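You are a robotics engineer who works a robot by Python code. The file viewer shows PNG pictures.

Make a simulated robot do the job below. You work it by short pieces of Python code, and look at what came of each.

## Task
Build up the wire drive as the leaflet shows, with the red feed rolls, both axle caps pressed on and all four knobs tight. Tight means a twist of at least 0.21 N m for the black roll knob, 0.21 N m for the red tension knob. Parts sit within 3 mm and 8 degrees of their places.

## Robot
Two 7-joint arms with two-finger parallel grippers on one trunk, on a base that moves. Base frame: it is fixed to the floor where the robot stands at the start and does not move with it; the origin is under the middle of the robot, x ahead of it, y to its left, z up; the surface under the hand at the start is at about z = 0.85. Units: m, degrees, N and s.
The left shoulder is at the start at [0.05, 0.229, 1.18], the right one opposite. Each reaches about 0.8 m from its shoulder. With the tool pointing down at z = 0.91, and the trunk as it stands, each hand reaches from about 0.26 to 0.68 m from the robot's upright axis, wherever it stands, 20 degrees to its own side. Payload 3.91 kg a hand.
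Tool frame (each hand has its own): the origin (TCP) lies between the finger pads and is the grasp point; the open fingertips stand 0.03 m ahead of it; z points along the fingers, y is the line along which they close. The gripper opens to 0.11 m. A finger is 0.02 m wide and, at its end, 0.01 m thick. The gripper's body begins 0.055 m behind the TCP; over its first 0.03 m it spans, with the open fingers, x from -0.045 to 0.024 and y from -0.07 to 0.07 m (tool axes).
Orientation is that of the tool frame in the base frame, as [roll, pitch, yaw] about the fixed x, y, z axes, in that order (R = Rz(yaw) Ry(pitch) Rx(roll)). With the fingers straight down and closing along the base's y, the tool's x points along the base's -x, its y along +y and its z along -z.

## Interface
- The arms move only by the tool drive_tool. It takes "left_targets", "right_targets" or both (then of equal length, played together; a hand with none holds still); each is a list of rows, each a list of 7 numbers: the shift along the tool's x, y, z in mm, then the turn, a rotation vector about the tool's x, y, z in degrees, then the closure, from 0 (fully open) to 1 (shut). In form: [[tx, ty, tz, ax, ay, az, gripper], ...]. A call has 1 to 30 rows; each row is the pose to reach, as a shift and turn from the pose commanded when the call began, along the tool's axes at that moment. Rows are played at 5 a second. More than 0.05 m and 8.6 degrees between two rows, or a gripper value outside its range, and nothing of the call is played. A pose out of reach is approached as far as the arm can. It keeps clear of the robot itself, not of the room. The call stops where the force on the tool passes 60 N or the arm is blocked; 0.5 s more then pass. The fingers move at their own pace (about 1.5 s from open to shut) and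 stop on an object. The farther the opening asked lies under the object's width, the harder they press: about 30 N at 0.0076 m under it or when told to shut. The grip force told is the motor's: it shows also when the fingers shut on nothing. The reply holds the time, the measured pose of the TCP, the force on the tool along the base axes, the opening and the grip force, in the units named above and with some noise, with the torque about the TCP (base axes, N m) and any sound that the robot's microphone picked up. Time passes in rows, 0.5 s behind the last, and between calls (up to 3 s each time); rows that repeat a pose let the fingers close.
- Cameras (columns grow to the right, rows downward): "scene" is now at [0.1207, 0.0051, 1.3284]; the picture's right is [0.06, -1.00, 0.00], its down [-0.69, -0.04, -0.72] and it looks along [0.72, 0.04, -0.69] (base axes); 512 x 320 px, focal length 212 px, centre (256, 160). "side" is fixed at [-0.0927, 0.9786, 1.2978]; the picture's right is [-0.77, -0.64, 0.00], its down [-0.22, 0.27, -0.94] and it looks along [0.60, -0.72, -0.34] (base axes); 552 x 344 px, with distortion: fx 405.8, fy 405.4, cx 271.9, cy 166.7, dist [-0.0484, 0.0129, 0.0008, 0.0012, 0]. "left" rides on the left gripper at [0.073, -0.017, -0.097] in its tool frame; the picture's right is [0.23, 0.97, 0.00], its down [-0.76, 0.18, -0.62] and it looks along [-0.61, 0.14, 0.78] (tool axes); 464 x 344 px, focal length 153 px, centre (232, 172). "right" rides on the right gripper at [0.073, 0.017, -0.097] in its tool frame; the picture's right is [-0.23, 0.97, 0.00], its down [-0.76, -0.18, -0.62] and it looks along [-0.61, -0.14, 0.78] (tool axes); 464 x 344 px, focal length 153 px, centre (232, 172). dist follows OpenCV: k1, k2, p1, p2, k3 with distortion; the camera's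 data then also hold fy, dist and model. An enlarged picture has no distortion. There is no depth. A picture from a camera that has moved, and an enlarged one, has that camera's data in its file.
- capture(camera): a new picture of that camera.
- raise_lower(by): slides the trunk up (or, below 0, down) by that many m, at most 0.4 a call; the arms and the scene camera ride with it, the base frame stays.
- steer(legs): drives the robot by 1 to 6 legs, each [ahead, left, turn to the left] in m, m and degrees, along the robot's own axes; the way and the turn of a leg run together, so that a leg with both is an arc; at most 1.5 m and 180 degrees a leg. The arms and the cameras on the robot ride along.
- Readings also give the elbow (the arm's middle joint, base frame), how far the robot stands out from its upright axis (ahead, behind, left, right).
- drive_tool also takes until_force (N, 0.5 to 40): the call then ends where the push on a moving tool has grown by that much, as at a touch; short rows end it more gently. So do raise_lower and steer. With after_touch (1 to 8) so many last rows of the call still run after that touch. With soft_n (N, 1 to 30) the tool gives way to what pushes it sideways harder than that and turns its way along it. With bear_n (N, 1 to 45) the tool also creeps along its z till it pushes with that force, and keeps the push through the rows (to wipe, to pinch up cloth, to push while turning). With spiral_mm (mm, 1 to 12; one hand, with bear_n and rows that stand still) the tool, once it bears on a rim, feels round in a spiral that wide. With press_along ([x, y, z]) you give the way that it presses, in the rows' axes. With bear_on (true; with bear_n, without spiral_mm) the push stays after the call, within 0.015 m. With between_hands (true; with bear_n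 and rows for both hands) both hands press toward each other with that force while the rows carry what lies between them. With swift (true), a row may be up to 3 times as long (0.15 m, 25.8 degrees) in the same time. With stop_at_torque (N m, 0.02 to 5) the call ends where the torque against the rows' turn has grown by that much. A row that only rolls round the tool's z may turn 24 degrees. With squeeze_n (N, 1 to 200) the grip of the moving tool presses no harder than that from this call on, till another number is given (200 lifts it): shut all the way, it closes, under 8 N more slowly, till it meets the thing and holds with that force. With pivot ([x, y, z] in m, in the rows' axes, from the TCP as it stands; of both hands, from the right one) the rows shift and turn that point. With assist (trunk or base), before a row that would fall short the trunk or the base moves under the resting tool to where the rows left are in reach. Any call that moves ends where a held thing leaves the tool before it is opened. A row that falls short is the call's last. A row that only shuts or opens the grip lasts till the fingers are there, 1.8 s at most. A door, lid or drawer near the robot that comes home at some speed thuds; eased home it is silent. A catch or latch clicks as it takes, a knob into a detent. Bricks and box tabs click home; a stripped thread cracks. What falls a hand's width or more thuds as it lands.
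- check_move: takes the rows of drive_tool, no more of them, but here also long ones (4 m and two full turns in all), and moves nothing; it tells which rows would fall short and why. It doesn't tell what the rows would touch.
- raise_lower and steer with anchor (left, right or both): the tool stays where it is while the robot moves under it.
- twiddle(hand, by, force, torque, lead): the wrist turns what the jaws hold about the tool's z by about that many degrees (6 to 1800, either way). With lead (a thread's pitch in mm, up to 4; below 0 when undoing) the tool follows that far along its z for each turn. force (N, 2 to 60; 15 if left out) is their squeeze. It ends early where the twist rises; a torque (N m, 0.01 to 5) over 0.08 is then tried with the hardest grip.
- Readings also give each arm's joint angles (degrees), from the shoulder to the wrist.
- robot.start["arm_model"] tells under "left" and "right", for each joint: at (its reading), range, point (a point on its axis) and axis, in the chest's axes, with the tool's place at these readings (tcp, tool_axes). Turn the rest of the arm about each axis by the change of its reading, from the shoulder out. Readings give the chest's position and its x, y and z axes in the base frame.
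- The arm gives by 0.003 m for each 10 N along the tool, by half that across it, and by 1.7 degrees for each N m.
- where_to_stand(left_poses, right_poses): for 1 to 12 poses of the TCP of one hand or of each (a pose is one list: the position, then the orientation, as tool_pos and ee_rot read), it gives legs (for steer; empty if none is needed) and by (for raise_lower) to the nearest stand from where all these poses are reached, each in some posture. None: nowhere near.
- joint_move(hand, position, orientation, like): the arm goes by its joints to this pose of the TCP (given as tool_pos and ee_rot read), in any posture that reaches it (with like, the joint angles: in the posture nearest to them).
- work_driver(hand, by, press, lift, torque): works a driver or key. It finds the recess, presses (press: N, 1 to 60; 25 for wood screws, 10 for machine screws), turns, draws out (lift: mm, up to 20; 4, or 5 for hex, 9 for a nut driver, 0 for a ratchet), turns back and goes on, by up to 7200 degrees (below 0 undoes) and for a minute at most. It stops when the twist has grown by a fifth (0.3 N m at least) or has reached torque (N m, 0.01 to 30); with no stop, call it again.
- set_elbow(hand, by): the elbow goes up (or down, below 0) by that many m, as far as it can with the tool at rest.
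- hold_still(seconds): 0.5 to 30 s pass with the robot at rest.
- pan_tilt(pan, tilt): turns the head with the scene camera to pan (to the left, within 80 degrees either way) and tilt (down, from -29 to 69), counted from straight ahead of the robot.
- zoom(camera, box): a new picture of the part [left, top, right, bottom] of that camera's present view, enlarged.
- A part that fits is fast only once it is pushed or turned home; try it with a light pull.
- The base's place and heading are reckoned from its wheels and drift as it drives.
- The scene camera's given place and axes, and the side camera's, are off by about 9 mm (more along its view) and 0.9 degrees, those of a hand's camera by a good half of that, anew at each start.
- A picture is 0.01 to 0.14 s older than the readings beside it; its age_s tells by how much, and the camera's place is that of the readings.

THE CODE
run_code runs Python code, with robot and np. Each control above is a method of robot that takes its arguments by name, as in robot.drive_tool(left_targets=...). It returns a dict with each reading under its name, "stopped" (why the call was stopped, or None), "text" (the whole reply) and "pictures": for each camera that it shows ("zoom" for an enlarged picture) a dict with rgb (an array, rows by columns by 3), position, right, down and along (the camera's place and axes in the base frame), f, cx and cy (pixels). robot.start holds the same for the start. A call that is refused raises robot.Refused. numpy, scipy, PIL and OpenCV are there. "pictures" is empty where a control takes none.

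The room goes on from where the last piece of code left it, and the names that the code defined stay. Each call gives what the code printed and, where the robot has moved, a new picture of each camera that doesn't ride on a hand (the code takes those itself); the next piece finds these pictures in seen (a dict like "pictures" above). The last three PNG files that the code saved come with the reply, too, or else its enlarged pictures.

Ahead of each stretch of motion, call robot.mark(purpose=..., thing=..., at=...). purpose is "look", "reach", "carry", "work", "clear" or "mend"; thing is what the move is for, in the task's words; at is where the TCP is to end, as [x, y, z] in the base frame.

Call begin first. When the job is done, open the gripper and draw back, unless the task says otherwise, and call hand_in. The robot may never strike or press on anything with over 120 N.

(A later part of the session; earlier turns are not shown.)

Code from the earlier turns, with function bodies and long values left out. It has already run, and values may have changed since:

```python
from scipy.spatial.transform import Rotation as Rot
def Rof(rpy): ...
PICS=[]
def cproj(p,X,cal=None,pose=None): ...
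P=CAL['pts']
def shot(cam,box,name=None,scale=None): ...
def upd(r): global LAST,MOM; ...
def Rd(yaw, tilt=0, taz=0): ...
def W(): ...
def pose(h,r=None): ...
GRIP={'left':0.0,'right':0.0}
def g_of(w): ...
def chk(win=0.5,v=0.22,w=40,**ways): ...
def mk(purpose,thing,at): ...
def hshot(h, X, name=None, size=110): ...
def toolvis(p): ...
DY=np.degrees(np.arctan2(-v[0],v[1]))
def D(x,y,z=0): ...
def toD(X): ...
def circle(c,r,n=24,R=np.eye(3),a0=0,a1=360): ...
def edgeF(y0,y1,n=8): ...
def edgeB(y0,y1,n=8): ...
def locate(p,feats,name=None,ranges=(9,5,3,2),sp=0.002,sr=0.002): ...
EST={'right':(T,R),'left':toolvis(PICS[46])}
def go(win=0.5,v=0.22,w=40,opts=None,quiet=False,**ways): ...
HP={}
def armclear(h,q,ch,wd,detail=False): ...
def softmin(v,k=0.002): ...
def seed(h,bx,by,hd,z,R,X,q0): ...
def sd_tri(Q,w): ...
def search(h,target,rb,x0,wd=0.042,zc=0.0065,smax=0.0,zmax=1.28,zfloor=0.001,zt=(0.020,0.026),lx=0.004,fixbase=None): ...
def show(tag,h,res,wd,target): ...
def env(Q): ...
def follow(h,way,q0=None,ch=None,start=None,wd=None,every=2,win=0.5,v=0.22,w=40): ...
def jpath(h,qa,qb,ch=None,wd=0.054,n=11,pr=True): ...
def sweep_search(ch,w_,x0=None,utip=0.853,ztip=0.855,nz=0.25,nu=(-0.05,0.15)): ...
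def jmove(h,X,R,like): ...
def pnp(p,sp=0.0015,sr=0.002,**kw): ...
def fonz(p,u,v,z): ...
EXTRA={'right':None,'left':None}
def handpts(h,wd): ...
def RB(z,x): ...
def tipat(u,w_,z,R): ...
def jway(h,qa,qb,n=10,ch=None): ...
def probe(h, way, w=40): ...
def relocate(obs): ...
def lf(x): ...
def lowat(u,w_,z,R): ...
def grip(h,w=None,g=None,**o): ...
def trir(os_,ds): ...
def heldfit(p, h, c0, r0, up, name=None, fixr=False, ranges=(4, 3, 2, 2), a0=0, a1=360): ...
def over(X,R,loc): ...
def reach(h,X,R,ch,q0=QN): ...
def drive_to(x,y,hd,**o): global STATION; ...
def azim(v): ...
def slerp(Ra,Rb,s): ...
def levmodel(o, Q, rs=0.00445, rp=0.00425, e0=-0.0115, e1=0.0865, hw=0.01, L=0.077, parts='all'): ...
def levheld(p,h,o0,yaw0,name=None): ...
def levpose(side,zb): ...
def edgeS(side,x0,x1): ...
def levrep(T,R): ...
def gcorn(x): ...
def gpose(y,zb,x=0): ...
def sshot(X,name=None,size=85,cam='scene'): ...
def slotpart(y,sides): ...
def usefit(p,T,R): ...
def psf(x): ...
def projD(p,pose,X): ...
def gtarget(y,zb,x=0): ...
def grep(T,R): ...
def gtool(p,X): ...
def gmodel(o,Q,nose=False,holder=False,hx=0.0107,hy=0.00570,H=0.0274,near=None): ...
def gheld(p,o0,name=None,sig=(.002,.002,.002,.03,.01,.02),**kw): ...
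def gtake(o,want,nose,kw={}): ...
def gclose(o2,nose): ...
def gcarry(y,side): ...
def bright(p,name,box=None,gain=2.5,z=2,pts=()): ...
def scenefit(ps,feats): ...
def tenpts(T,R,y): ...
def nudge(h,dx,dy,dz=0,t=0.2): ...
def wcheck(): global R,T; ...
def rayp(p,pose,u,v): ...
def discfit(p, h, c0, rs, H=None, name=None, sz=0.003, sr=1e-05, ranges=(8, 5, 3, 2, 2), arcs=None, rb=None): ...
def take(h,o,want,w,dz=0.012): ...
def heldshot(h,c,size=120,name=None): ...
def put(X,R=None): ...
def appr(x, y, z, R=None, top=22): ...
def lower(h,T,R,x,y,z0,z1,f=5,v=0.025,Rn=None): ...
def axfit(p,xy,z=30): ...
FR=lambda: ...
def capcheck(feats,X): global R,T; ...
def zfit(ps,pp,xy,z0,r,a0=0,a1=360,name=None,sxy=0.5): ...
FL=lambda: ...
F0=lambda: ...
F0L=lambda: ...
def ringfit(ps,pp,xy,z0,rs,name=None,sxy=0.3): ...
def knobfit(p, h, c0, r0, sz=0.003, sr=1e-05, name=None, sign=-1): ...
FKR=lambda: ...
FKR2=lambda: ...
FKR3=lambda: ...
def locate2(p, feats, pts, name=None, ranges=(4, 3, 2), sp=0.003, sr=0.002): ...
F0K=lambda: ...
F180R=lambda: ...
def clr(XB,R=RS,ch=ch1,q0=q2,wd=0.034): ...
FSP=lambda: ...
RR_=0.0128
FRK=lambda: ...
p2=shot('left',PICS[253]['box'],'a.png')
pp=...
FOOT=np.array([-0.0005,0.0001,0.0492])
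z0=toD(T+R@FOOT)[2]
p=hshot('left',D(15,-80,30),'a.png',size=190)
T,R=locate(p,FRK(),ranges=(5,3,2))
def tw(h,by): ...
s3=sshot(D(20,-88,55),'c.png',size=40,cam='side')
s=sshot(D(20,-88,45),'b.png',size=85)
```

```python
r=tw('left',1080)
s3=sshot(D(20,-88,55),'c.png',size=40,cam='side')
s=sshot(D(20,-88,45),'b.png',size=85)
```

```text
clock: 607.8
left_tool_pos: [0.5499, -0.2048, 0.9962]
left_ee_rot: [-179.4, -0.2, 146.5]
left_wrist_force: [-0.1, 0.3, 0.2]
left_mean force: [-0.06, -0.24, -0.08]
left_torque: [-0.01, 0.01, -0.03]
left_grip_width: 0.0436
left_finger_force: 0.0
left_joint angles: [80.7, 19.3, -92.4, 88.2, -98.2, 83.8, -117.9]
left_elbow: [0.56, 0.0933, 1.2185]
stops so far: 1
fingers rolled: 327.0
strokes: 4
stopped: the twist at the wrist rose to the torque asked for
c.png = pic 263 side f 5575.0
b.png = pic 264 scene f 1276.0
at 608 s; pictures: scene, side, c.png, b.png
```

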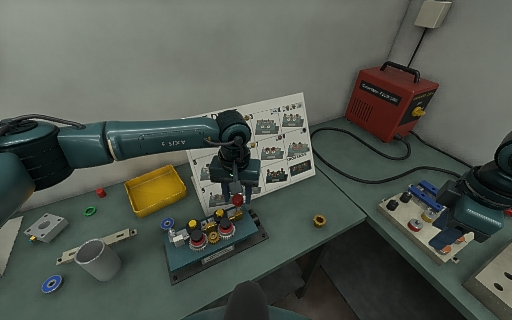

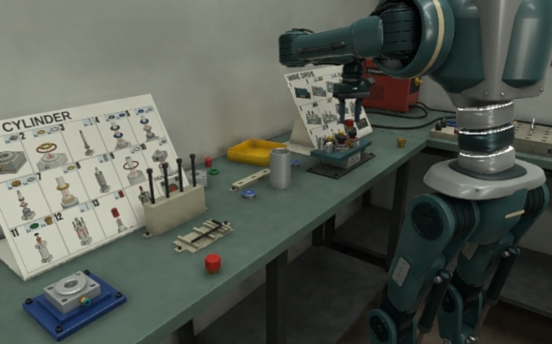

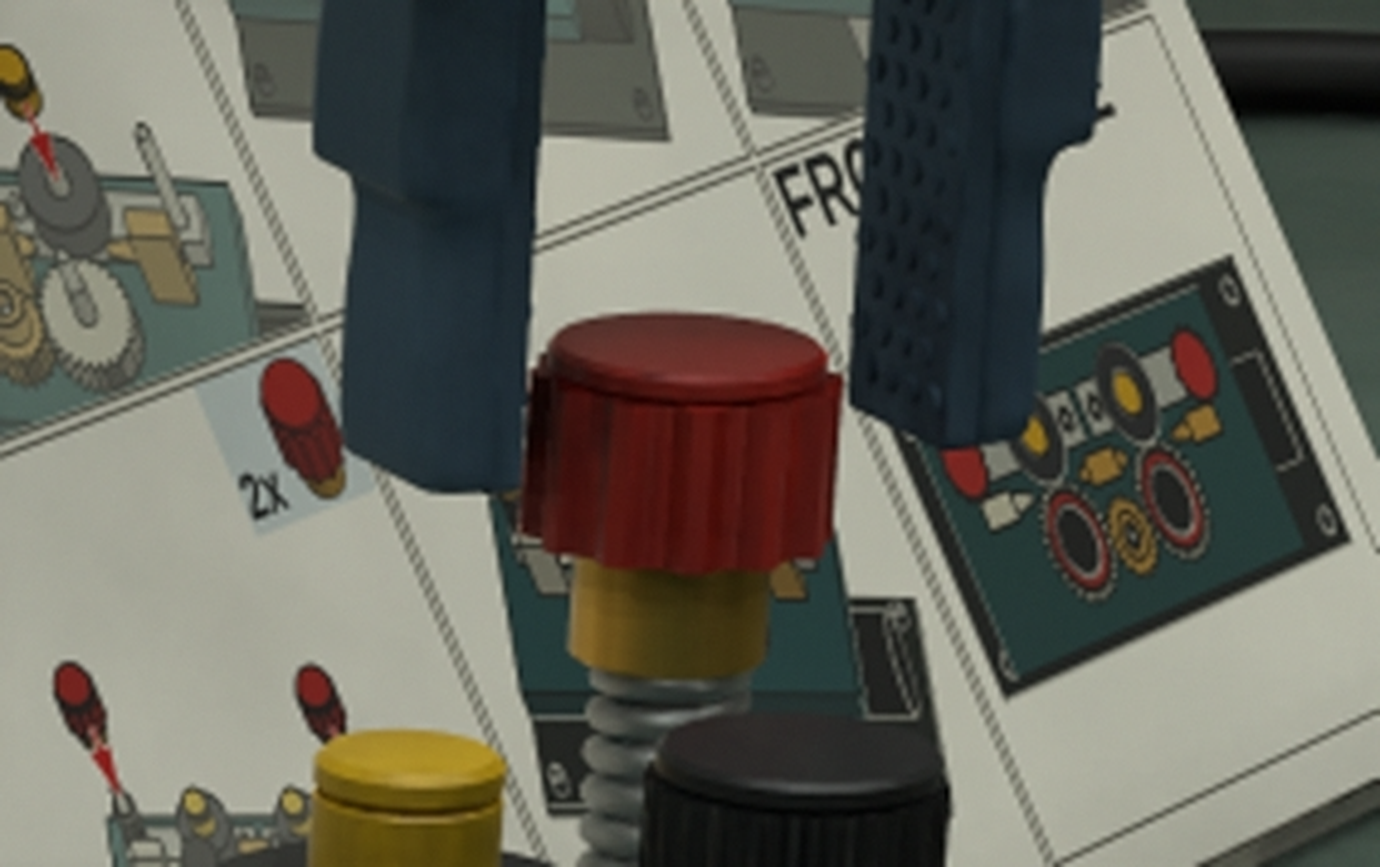

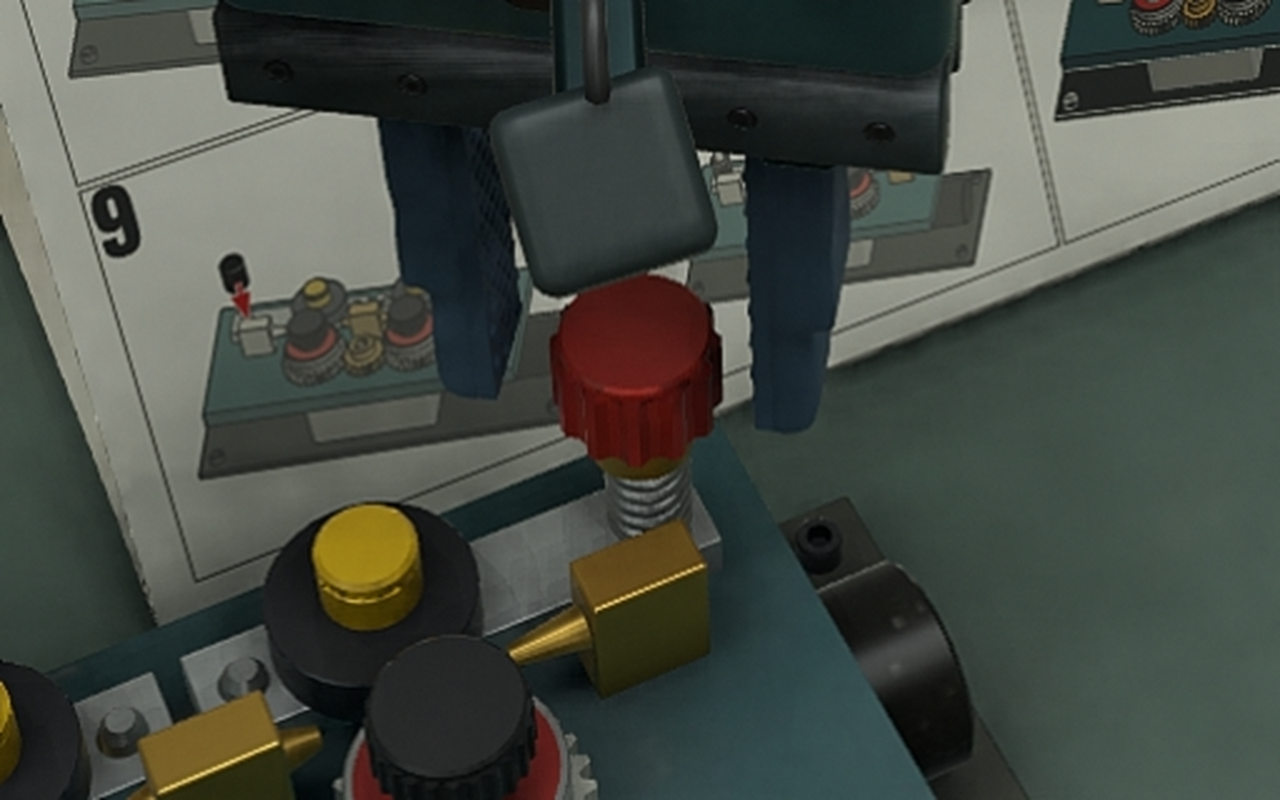

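```python
EXTRA['left']=None; HP.clear()
X=P['rk1']; Te,Re=EST['left']; Rk=Rd(-80)
w7=[dict(p=Te+[0,0,0.04],v=0.12),dict(p=np.array([0.535,-0.06,1.04]),R=Rd(175)),dict(p=np.array([0.522,0.17,1.025]),R=Rd(-140)),dict(p=np.array([0.46,0.42,0.985]),R=Rd(-98)),dict(p=np.array([X[0]+0.005,X[1]-0.02,0.95]),R=Rk),dict(p=X+[0.001,-0.002,0.018+0.027],v=0.1)]
q7,_=follow('left',w7,every=2)
chk(left=w7)
```

```text
2 [ 546. -213. 1015.] [  82.   20.  -91.   89.  -97.   86. -118.] err 0.0 elb [ 565.   87. 1225.] restH 24.7 zmin 0.9841
4 [ 541. -172. 1037.] [  84.   27.  -90.   99.  -95.   88. -107.] err 0.0 elb [ 572.  128. 1240.] restH 47.6 zmin 1.0071
6 [ 534.  -94. 1039.] [ 84.  42. -91. 114. -96.  88. -90.] err 0.0 elb [ 567.  204. 1243.] restH 49.6 zmin 1.0092
8 [ 531.  -14. 1036.] [ 82.  58. -90. 125. -97.  87. -79.] err 0.0 elb [ 540.  286. 1245.] restH 46.0 zmin 1.0056
10 [ 530.   68. 1030.] [ 80.  75. -90. 133. -99.  84. -73.] err 0.0 elb [ 485.  364. 1252.] restH 53.4 zmin 1.0003
12 [ 526.  151. 1024.] [ 78.  93. -92. 135. -99.  80. -72.] err 0.0 elb [ 408.  422. 1268.] restH 42.9 zmin 0.9939
14 [ 511.  235. 1011.] [  76.  111.  -95.  135. -100.   74.  -75.] err 0.0 elb [ 321.  451. 1290.] restH 61.8 zmin 0.9813
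16 [493. 321. 998.] [  74.  124. -100.  129.  -98.   67.  -80.] err 0.0 elb [ 253.  455. 1309.] restH 145.4 zmin 0.9678
18 [474. 405. 983.] [  68.  130. -103.  118.  -91.   57.  -86.] err 0.0 elb [ 224.  448. 1334.] restH 210.2 zmin 0.9529
20 [446. 485. 960.] [  65.  132. -110.  105.  -82.   50.  -93.] err 0.0 elb [ 218.  445. 1343.] restH 268.6 zmin 0.9305
22 [430. 533. 934.] [  68.  129. -117.   94.  -75.   46. -100.] err 0.0 elb [ 227.  450. 1329.] restH 305.6 zmin 0.9041
24 [429. 539. 926.] [  69.  128. -119.   92.  -74.   45. -101.] err 0.0 elb [ 230.  451. 1323.] restH 309.1 zmin 0.8964
24 rows: every row is in reach
at 608 s; pictures: scene, side
```

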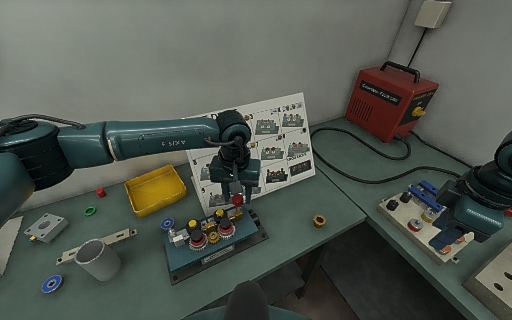

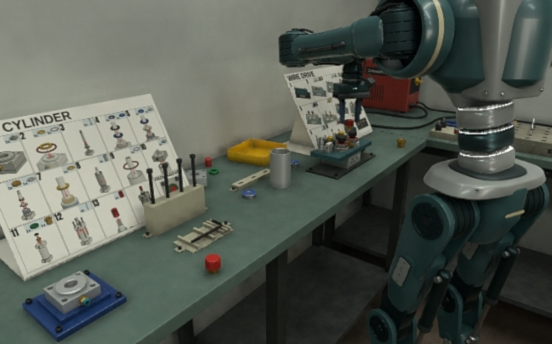

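```python
w7[0]=dict(p=Te+[0,0,0.044],v=0.12)
mk('reach','red tension knob',X+[0,0,0.018])
r=go(left=w7)
p=hshot('left',P['rk1'],'a.png',size=90)
s2=sshot(P['rk1']+[0,0,0.01],'c.png',size=100,cam='side')
xl=knobfit(p,'left',gtool(p,P['rk1']),0.01288,name='a.png')
print(toolvis(p)[0])
```

```text
left reading - command [-0.6 -0.8 -1.3] 
t 612.9 stopped: None
  left [406.7 555.2 925.1] [-179.9   -0.1  -79.9] F [0.0, 0.4, -0.2] M [-0.02, 0.0, 0.01] w 0.0436 gf 0.0 q [83.0, 133.2, -119.3, 92.3, -85.5, 55.4, -98.6] elb [0.1883, 0.4504, 1.2851]
  * left joints allow a turn about the tool's z of : [70.0, -360.0]
  * stops so far : 1
a.png = pic 265 left f 789.1
c.png = pic 266 side f 2219.6
knob [-5.5   1.96 45.77 12.88] 48 0.23
[0.4061 0.5545 0.9249]
at 613 s; pictures: scene, side, c.png, a.png
```

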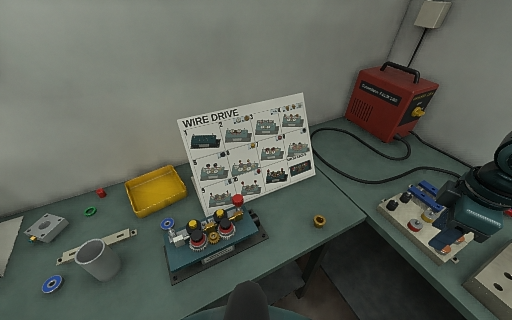

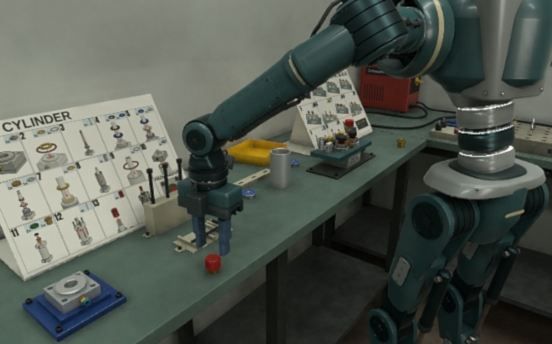

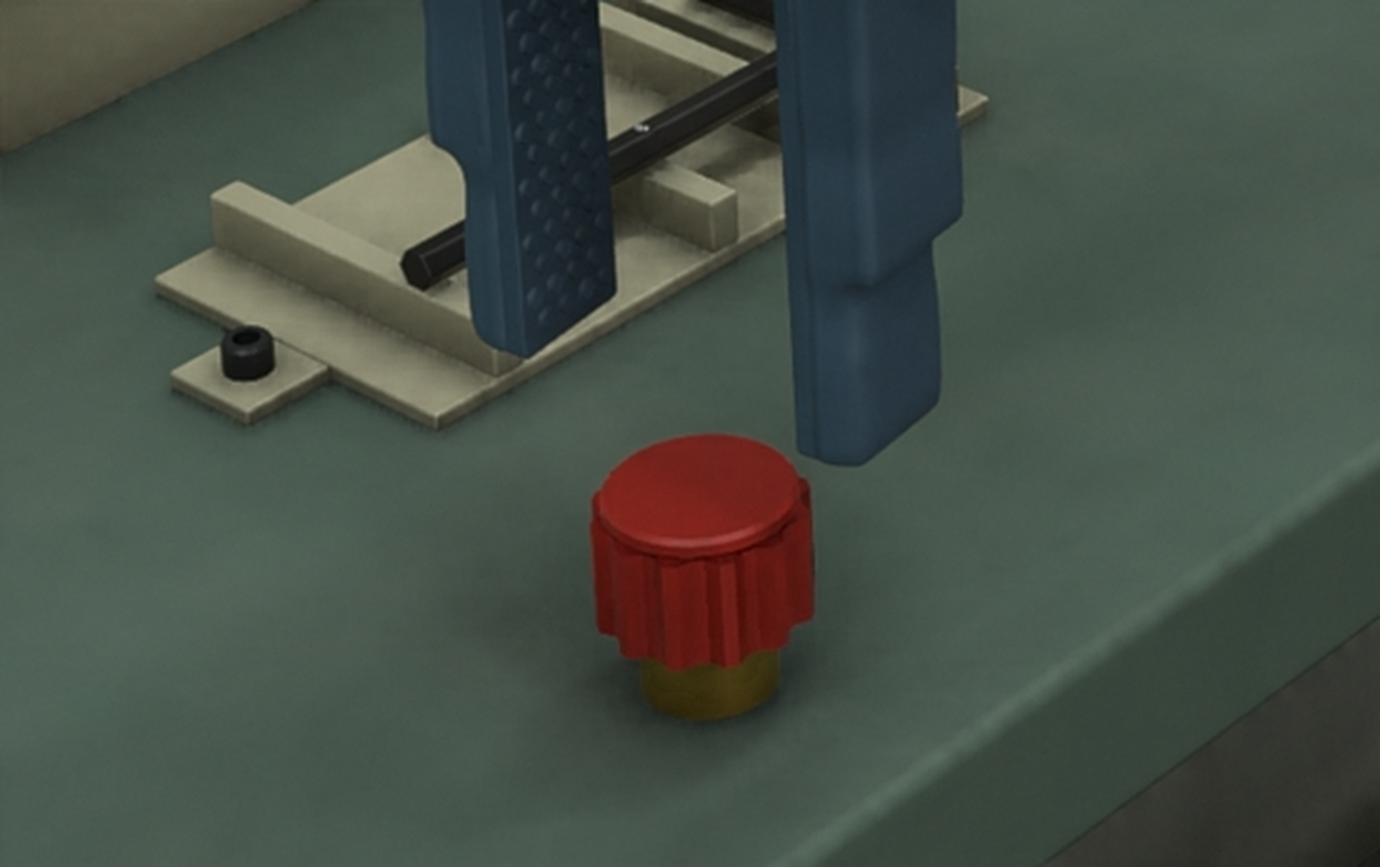

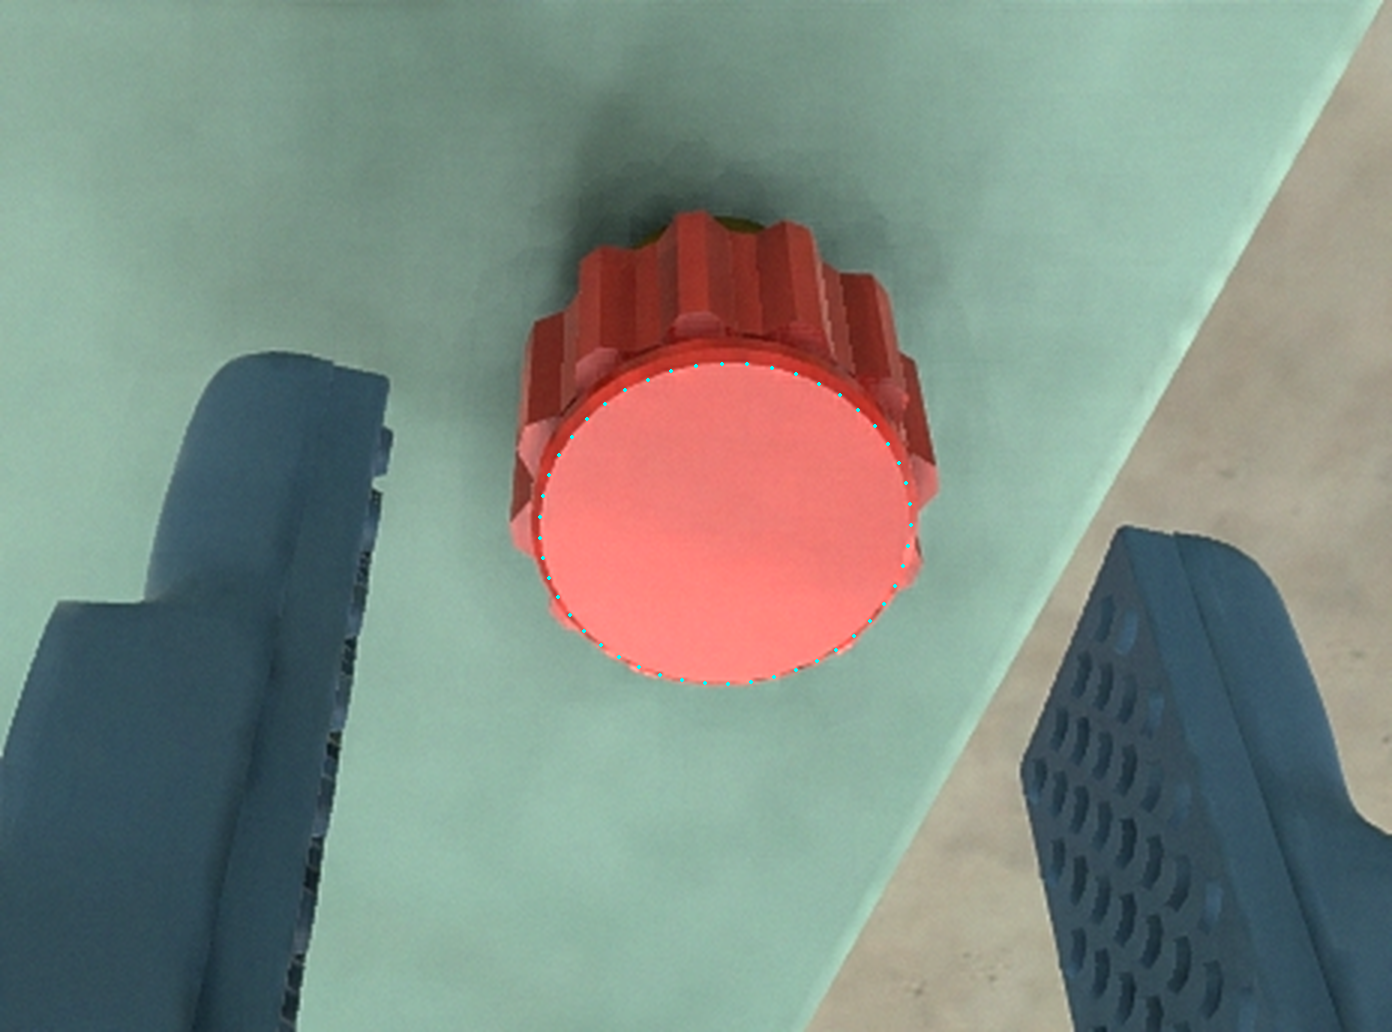

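```python
r=take('left',xl[:3]+[0.0003,0,0],np.array([0,0,0.018]),0.040,dz=0.014)
p=heldshot('left',[0,0,0.02],90)
xl=knobfit(p,'left',[0,0,0.018],0.01287,name='a.png')
FOOT=xl[:3]+[0,0,0.0302]
Te,Re=EST['left']; Rk2=Rd(-40)
w8=[dict(p=Te+[0.002,-0.002,0.03],v=0.12),dict(p=np.array([0.45,0.44,0.985])),dict(p=np.array([0.515,0.2,1.03])),dict(p=np.array([0.532,0.06,1.04]),R=Rk2)]+appr(20,88,53,Rk2,top=18)
a=np.linspace(0,2*np.pi,12,endpoint=False); EXTRA['left']=np.vstack([np.c_[.015*np.cos(a),.015*np.sin(a),0*a+.037],np.c_[.009*np.cos(a),.009*np.sin(a),0*a+.0487]]); HP.clear()
q8,_=follow('left',w8,every=1,wd=0.029)
chk(left=w8)
```

```text
left width 0.0287 force 30.1 F [0.0, 0.1, -0.8] t 614.8 None
knob [-0.43  0.34 17.   12.87] 48 0.12
1 [427. 544. 902.] [  85.  131. -125.   89.  -85.   52. -100.] err 0.0 elb [ 206.  453. 1274.] restH 308.3 zmin 0.8531
2 [428. 541. 917.] [  84.  132. -121.   91.  -85.   54.  -99.] err 0.0 elb [ 200.  451. 1281.] restH 308.1 zmin 0.868
3 [435. 521. 937.] [  80.  133. -117.   97.  -86.   56.  -94.] err 0.0 elb [ 197.  450. 1296.] restH 293.9 zmin 0.8884
4 [447. 485. 955.] [  77.  134. -112.  105.  -89.   57.  -86.] err 0.0 elb [ 196.  448. 1307.] restH 265.9 zmin 0.9067
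5 [459. 446. 973.] [  75.  134. -108.  112.  -91.   60.  -78.] err 0.0 elb [ 200.  448. 1315.] restH 239.4 zmin 0.9243
6 [470. 407. 987.] [  74.  132. -104.  119.  -93.   62.  -69.] err 0.0 elb [ 208.  449. 1318.] restH 214.7 zmin 0.938
7 [480. 365. 996.] [  74.  129. -102.  125.  -95.   65.  -59.] err 0.0 elb [ 224.  452. 1316.] restH 187.9 zmin 0.9469
8 [ 490.  323. 1003.] [ 74. 125. -99. 130. -97.  67. -50.] err 0.0 elb [ 247.  455. 1310.] restH 162.3 zmin 0.9547
9 [ 499.  280. 1011.] [ 75. 119. -97. 133. -98.  71. -40.] err 0.0 elb [ 277.  456. 1302.] restH 121.1 zmin 0.9625
10 [ 509.  238. 1019.] [ 76. 112. -94. 135. -99.  75. -30.] err 0.0 elb [ 315.  453. 1292.] restH 82.3 zmin 0.9704
11 [ 518.  197. 1026.] [ 77. 104. -91. 136. -98.  78. -21.] err 0.0 elb [ 358.  443. 1282.] restH 50.0 zmin 0.9777
12 [ 524.  163. 1031.] [ 77.  96. -90. 136. -98.  80.  -9.] err 0.0 elb [ 394.  429. 1273.] restH 36.1 zmin 0.9823
13 [ 526.  134. 1033.] [ 78.  90. -89. 136. -98.  82.   4.] err 0.0 elb [ 423.  413. 1266.] restH 36.7 zmin 0.9845
14 [ 529.  106. 1035.] [ 78.  84. -88. 135. -98.  84.  17.] err 0.0 elb [ 451.  394. 1260.] restH 37.6 zmin 0.9865
15 [ 531.   78. 1037.] [ 78.  77. -87. 133. -98.  85.  30.] err 0.0 elb [ 477.  372. 1254.] restH 42.8 zmin 0.9885
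16 [ 533.   49. 1039.] [ 79.  71. -87. 131. -98.  87.  41.] err 0.0 elb [ 500.  347. 1248.] restH 59.3 zmin 0.9899
17 [ 537.   14. 1037.] [ 79.  63. -87. 127. -98.  88.  49.] err 0.0 elb [ 524.  314. 1242.] restH 47.3 zmin 0.988
18 [ 542.  -20. 1030.] [ 79.  56. -88. 122. -99.  88.  51.] err 0.0 elb [ 542.  281. 1236.] restH 22.3 zmin 0.9816
19 [ 545.  -35. 1020.] [  79.   53.  -89.  120. -100.   86.   52.] err 0.0 elb [ 548.  264. 1232.] restH 11.9 zmin 0.9715
20 [ 546.  -37. 1014.] [  79.   52.  -90.  119. -100.   86.   52.] err 0.0 elb [ 549.  262. 1230.] restH 5.6 zmin 0.9651
21 [ 546.  -38. 1013.] [  79.   52.  -90.  119. -100.   86.   52.] err 0.0 elb [ 549.  262. 1229.] restH 4.5 zmin 0.9641
22 [ 546.  -38. 1013.] [  79.   52.  -90.  119. -100.   86.   52.] err 0.0 elb [ 549.  262. 1229.] restH 4.5 zmin 0.9641
22 rows: every row is in reach
at 615 s; pictures: scene, side, a.png
```

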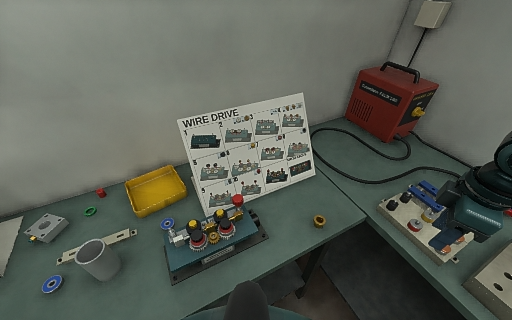

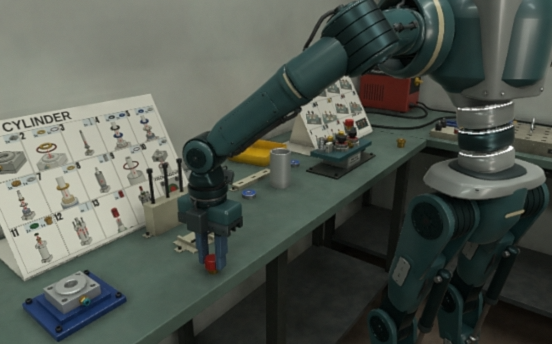

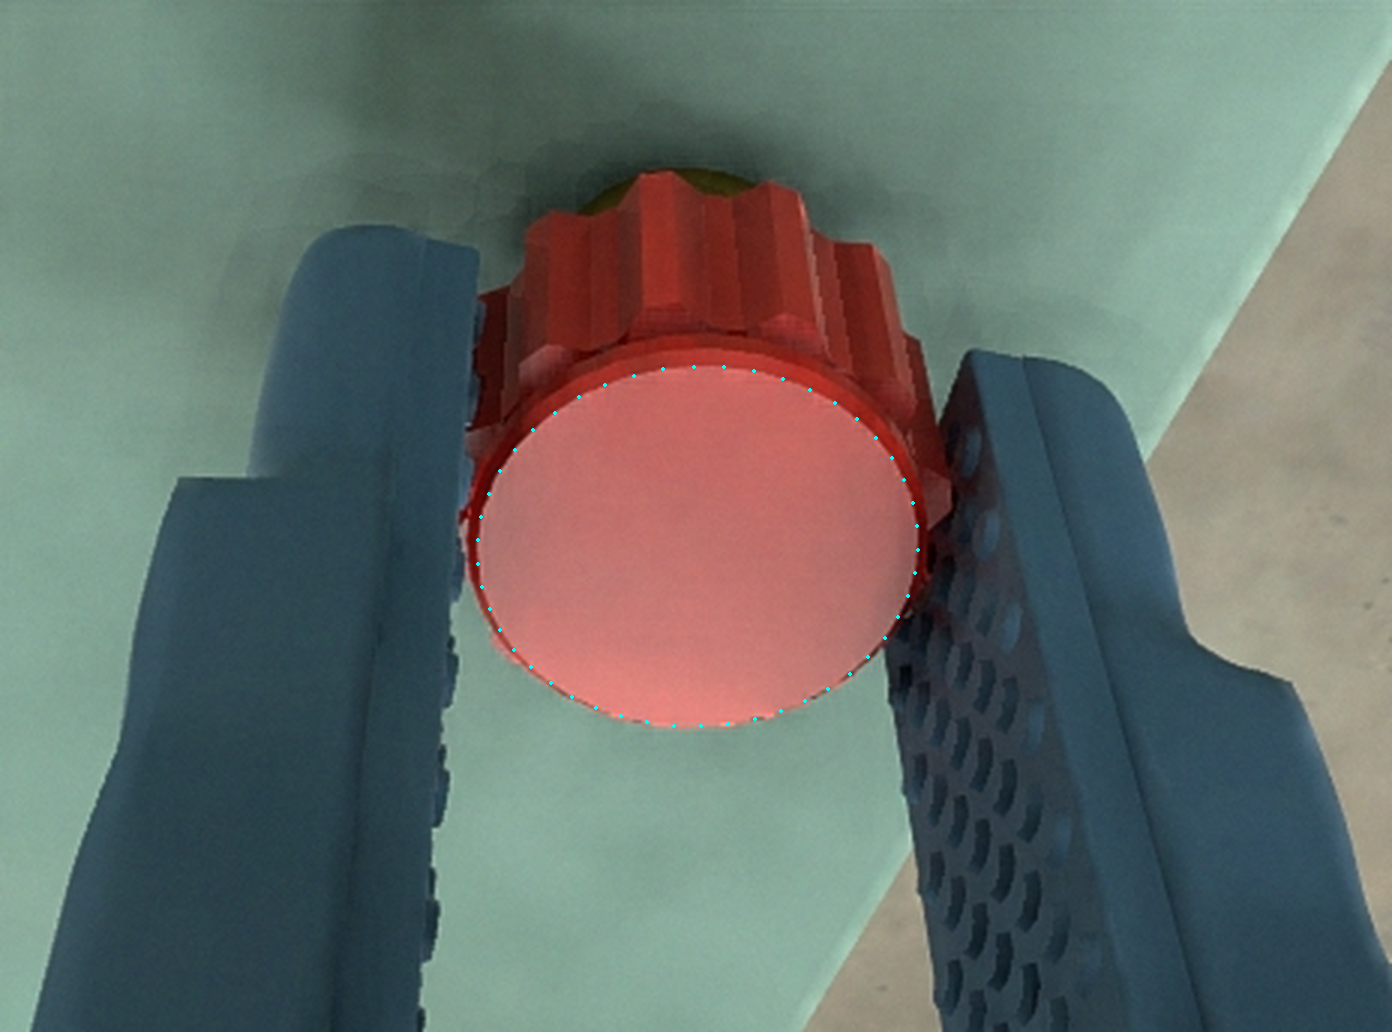

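```python
w8=[dict(p=Te+[0.002,-0.002,0.03],v=0.12),dict(p=np.array([0.45,0.44,0.985]),R=Rd(-68)),dict(p=np.array([0.515,0.2,1.03]),R=Rk2),dict(p=np.array([0.532,0.06,1.04]))]+appr(20,88,52,Rk2,top=18)
chk(left=w8)
mk('carry','red tension knob',put(D(20,88,39),Rk2))
r=go(left=w8)
p=hshot('left',D(10,70,30),'a.png',size=190)
s=sshot(D(20,88,45),'b.png',size=85)
s3=sshot(D(20,88,55),'c.png',size=45,cam='side')
```

```text
20 rows: every row is in reach
left reading - command [-0.6 -1.5  0.4] 
t 619.0 stopped: None
  left [ 546.4  -17.4 1012.2] [-179.9    0.1  -40.1] F [0.1, -0.5, -1.1] M [-0.04, -0.02, 0.05] w 0.0287 gf 30.5 q [78.2, 52.2, -89.9, 118.8, -100.9, 85.5, 52.0] elb [0.5421, 0.269, 1.2313]
  * left joints allow a turn about the tool's z of : [220.0, -120.0]
  * stops so far : 1
a.png = pic 268 left f 373.7
b.png = pic 269 scene f 1276.0
c.png = pic 270 side f 4973.1
at 619 s; pictures: scene, side, a.png, b.png, c.png
```

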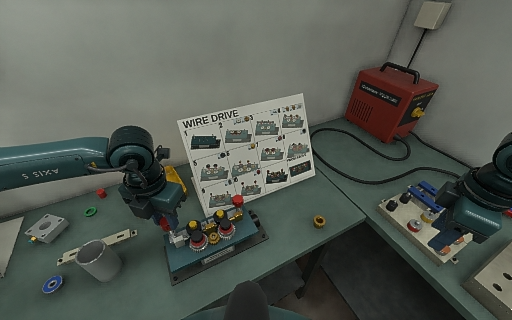

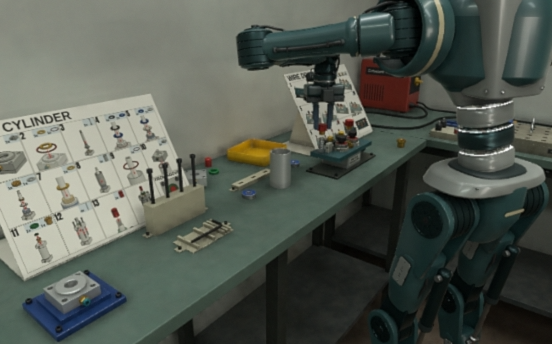

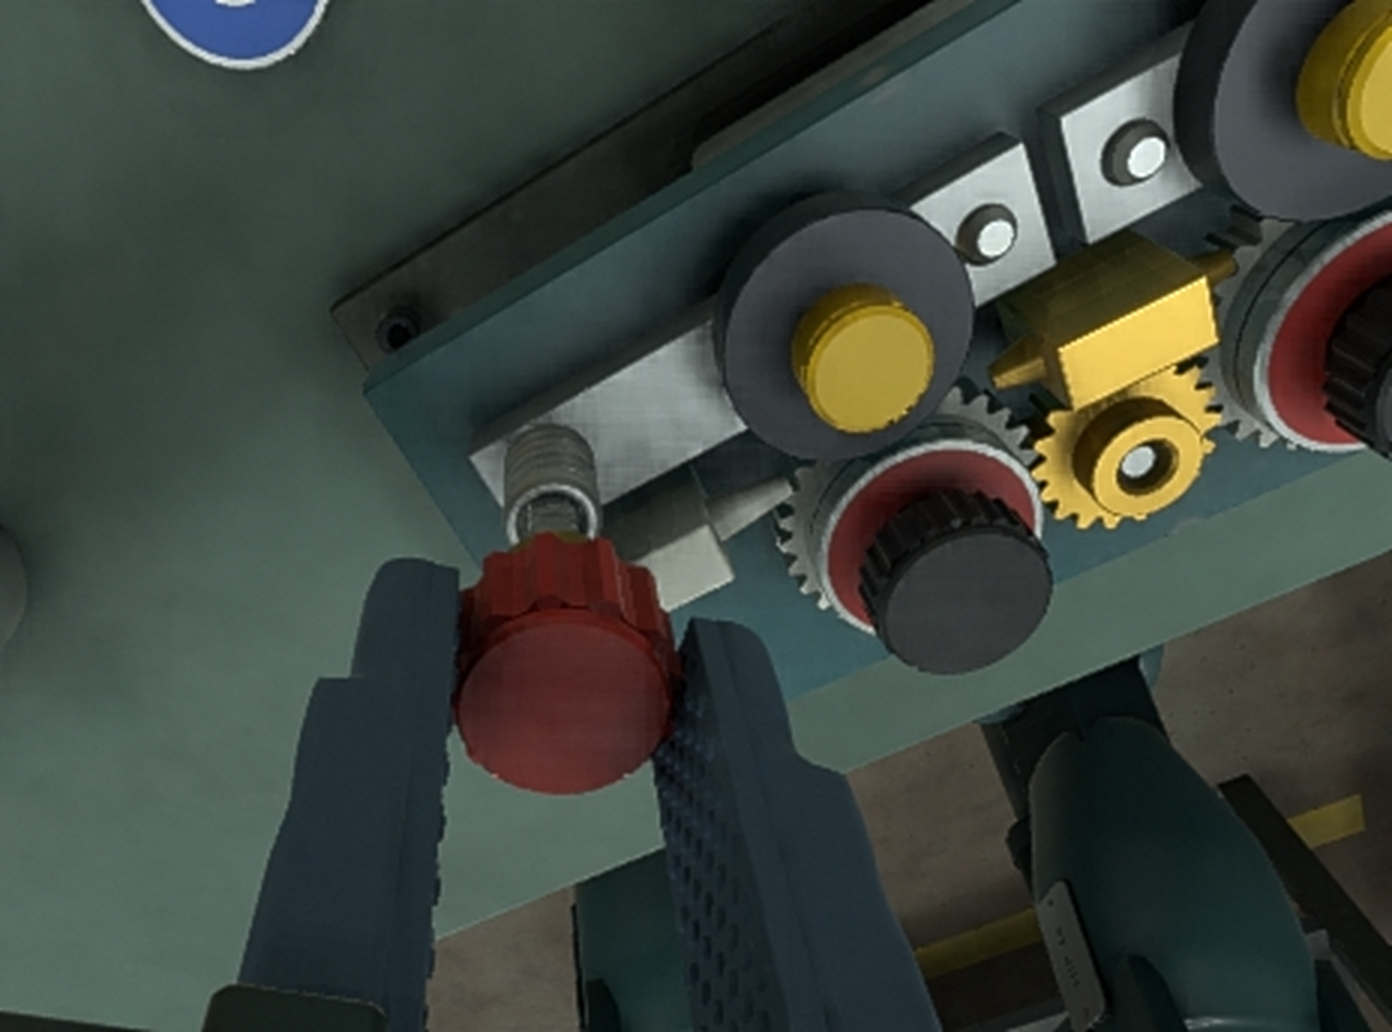

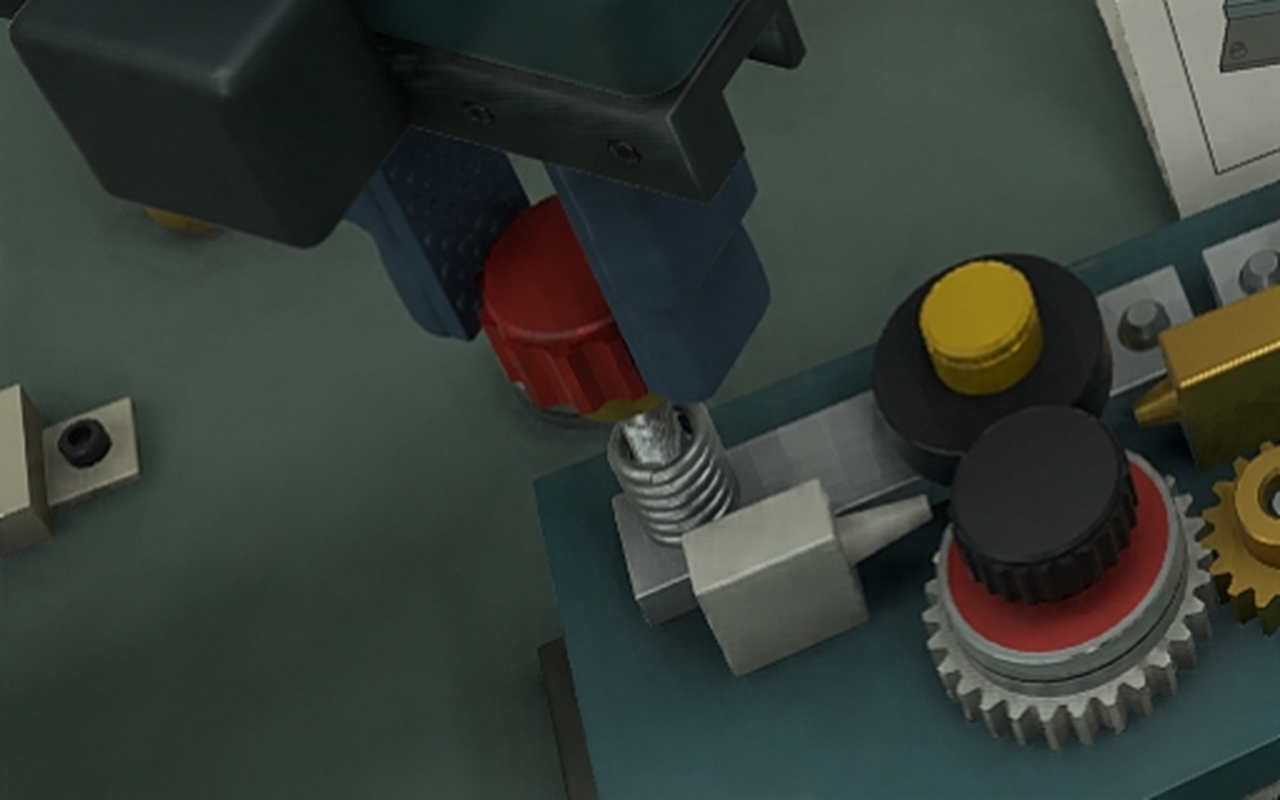

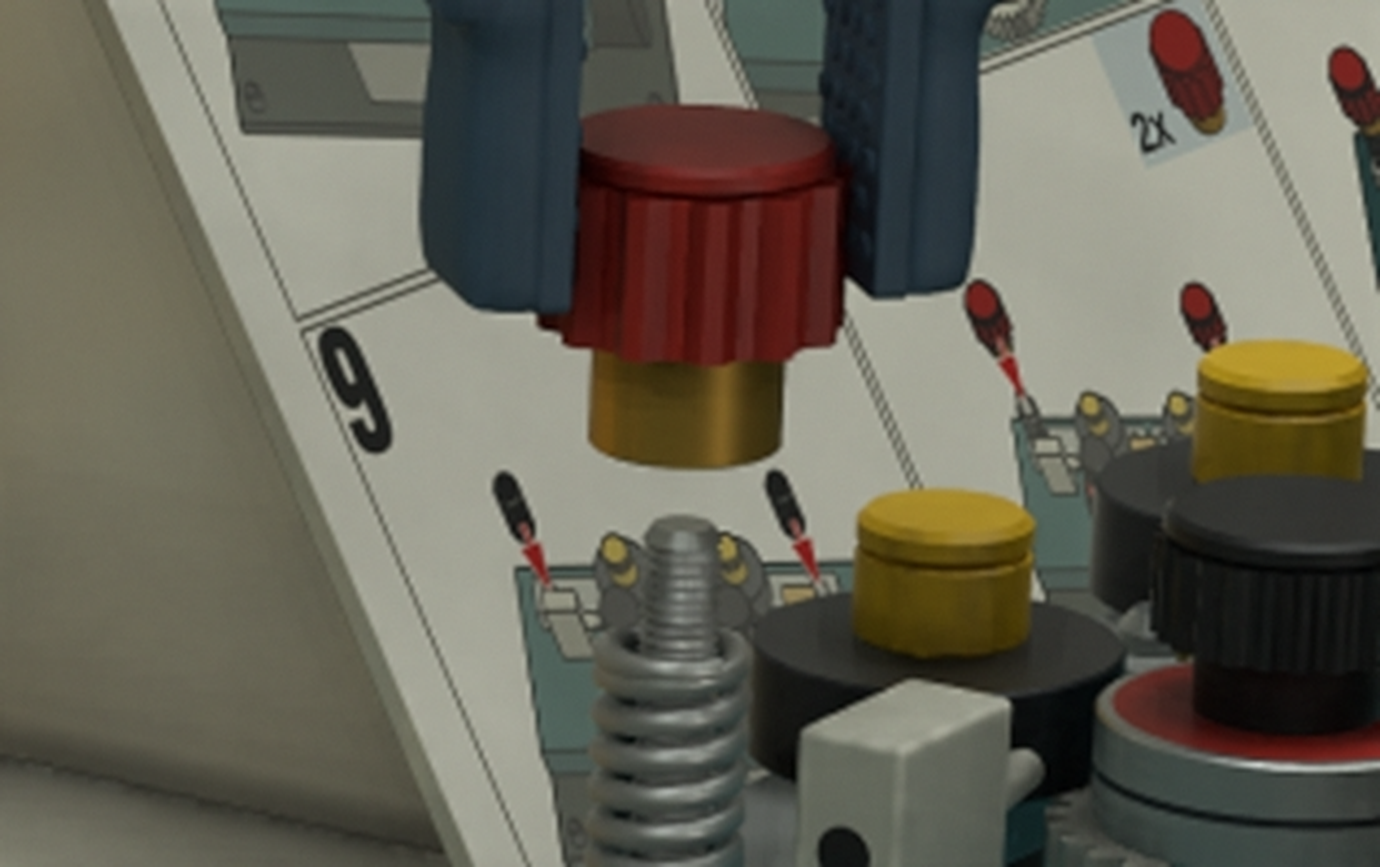

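```python
FLK=lambda:['pin','pvL','pvR',edgeB(-5,108),edgeS(1,15,42),edgeF(-25,15),edgeF(55,70),circle(D(-20,36,21.9),0.01721,10,Rof([0,0,DY]),-60,90)]
T,R=locate2(p,FLK(),[(P['pin'],(1138,461)),(P['pBL'],(364,395)),(P['pvL'],(995,238)),(P['pvR'],(1147,156))],name='a.png')
print(toD(T+R@FOOT), Rot.from_matrix(R).as_euler('xyz',degrees=True))
for z in (33,46,54): print(z,(cproj(s3,D(20,88,z))*s3['scale']).round(1))
print((cproj(s3,T+R@FOOT)*s3['scale']).round(1))
```

```text
a.png = pic 268
locate: shift [-0.15 -2.35  1.54] rot [-0.03  0.   -0.09] (91, 92, 0.23)
[19.6601 88.0686 53.7134] [-179.9382    0.0446  -40.2243]
33 [677.3 651.7]
46 [683.3 524.3]
54 [686.9 445.5]
[689.5 449. ]
at 619 s; pictures: a.png
```

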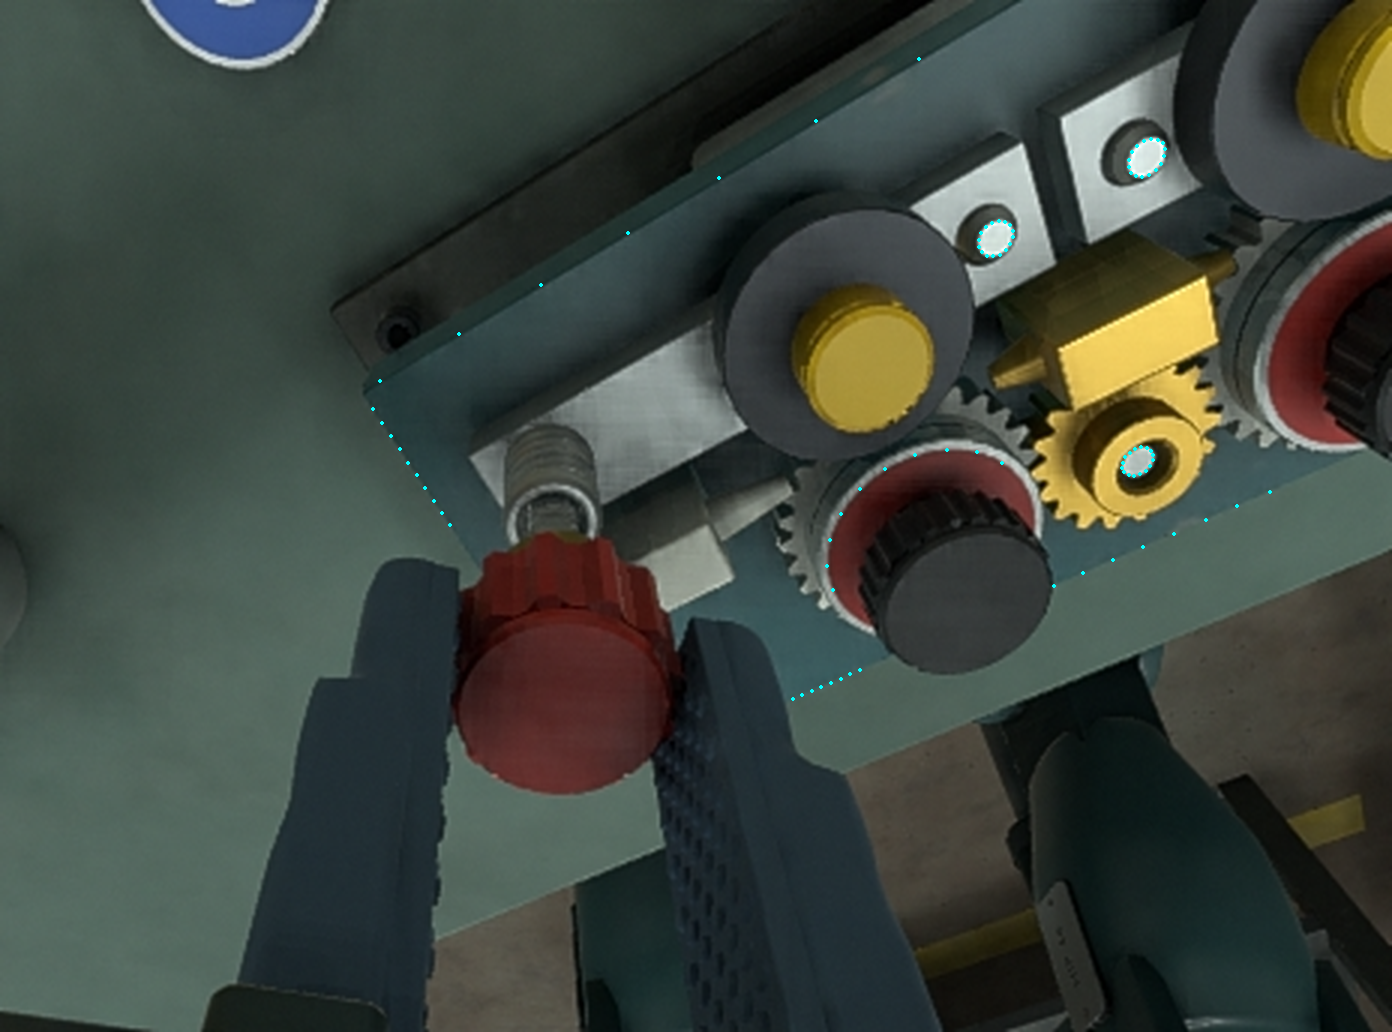

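```python
EST['left']=(T,R)
r=go(win=0.2,opts=dict(until_force=4),left=[dict(p=put(D(19.85,88.05,46.5),R),v=0.025),dict(p=put(D(19.85,88.05,35),R),v=0.012)])
p=hshot('left',D(10,70,30),'a.png',size=190)
T,R=locate(p,FLK(),ranges=(7,4,3,2))
print(toD(T+R@FOOT), Rot.from_matrix(R).as_euler('xyz',degrees=True))
s3=sshot(D(20,88,55),'c.png',size=45,cam='side')
```

```text
left reading - command [-0.4  0.8  2.1] (took the reading)
t 620.9 stopped: stopped in row 7 (left hand): the force on the tool changed by as much as was asked; the commanded pose now lies on the row's line, as far along as the tool got
  left [547.2 -16.5 996.9] [180.   -0.1 -40.2] F [0.0, -1.1, -0.3] M [-0.01, -0.03, -0.04] w 0.0287 gf 30.3 q [76.5, 51.9, -90.7, 118.1, -102.8, 83.9, 51.8] elb [0.5407, 0.268, 1.2241]
  * left joints allow a turn about the tool's z of : [220.0, -120.0]
  * stops so far : 1
  * stopped in row 7 (left hand) : the force on the tool changed by as much as was asked; the commanded pose now lies on the row's line, as far along as the tool got
a.png = pic 271 left f 373.7
locate: shift [-0.2  -1.15  0.21] rot [-0.05  0.   -0.1 ] (90, 92, 0.21)
[19.1047 88.3434 38.6344] [179.9971   0.0624 -40.2556]
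c.png = pic 272 side f 4973.1
at 621 s; pictures: scene, side, a.png, c.png
```

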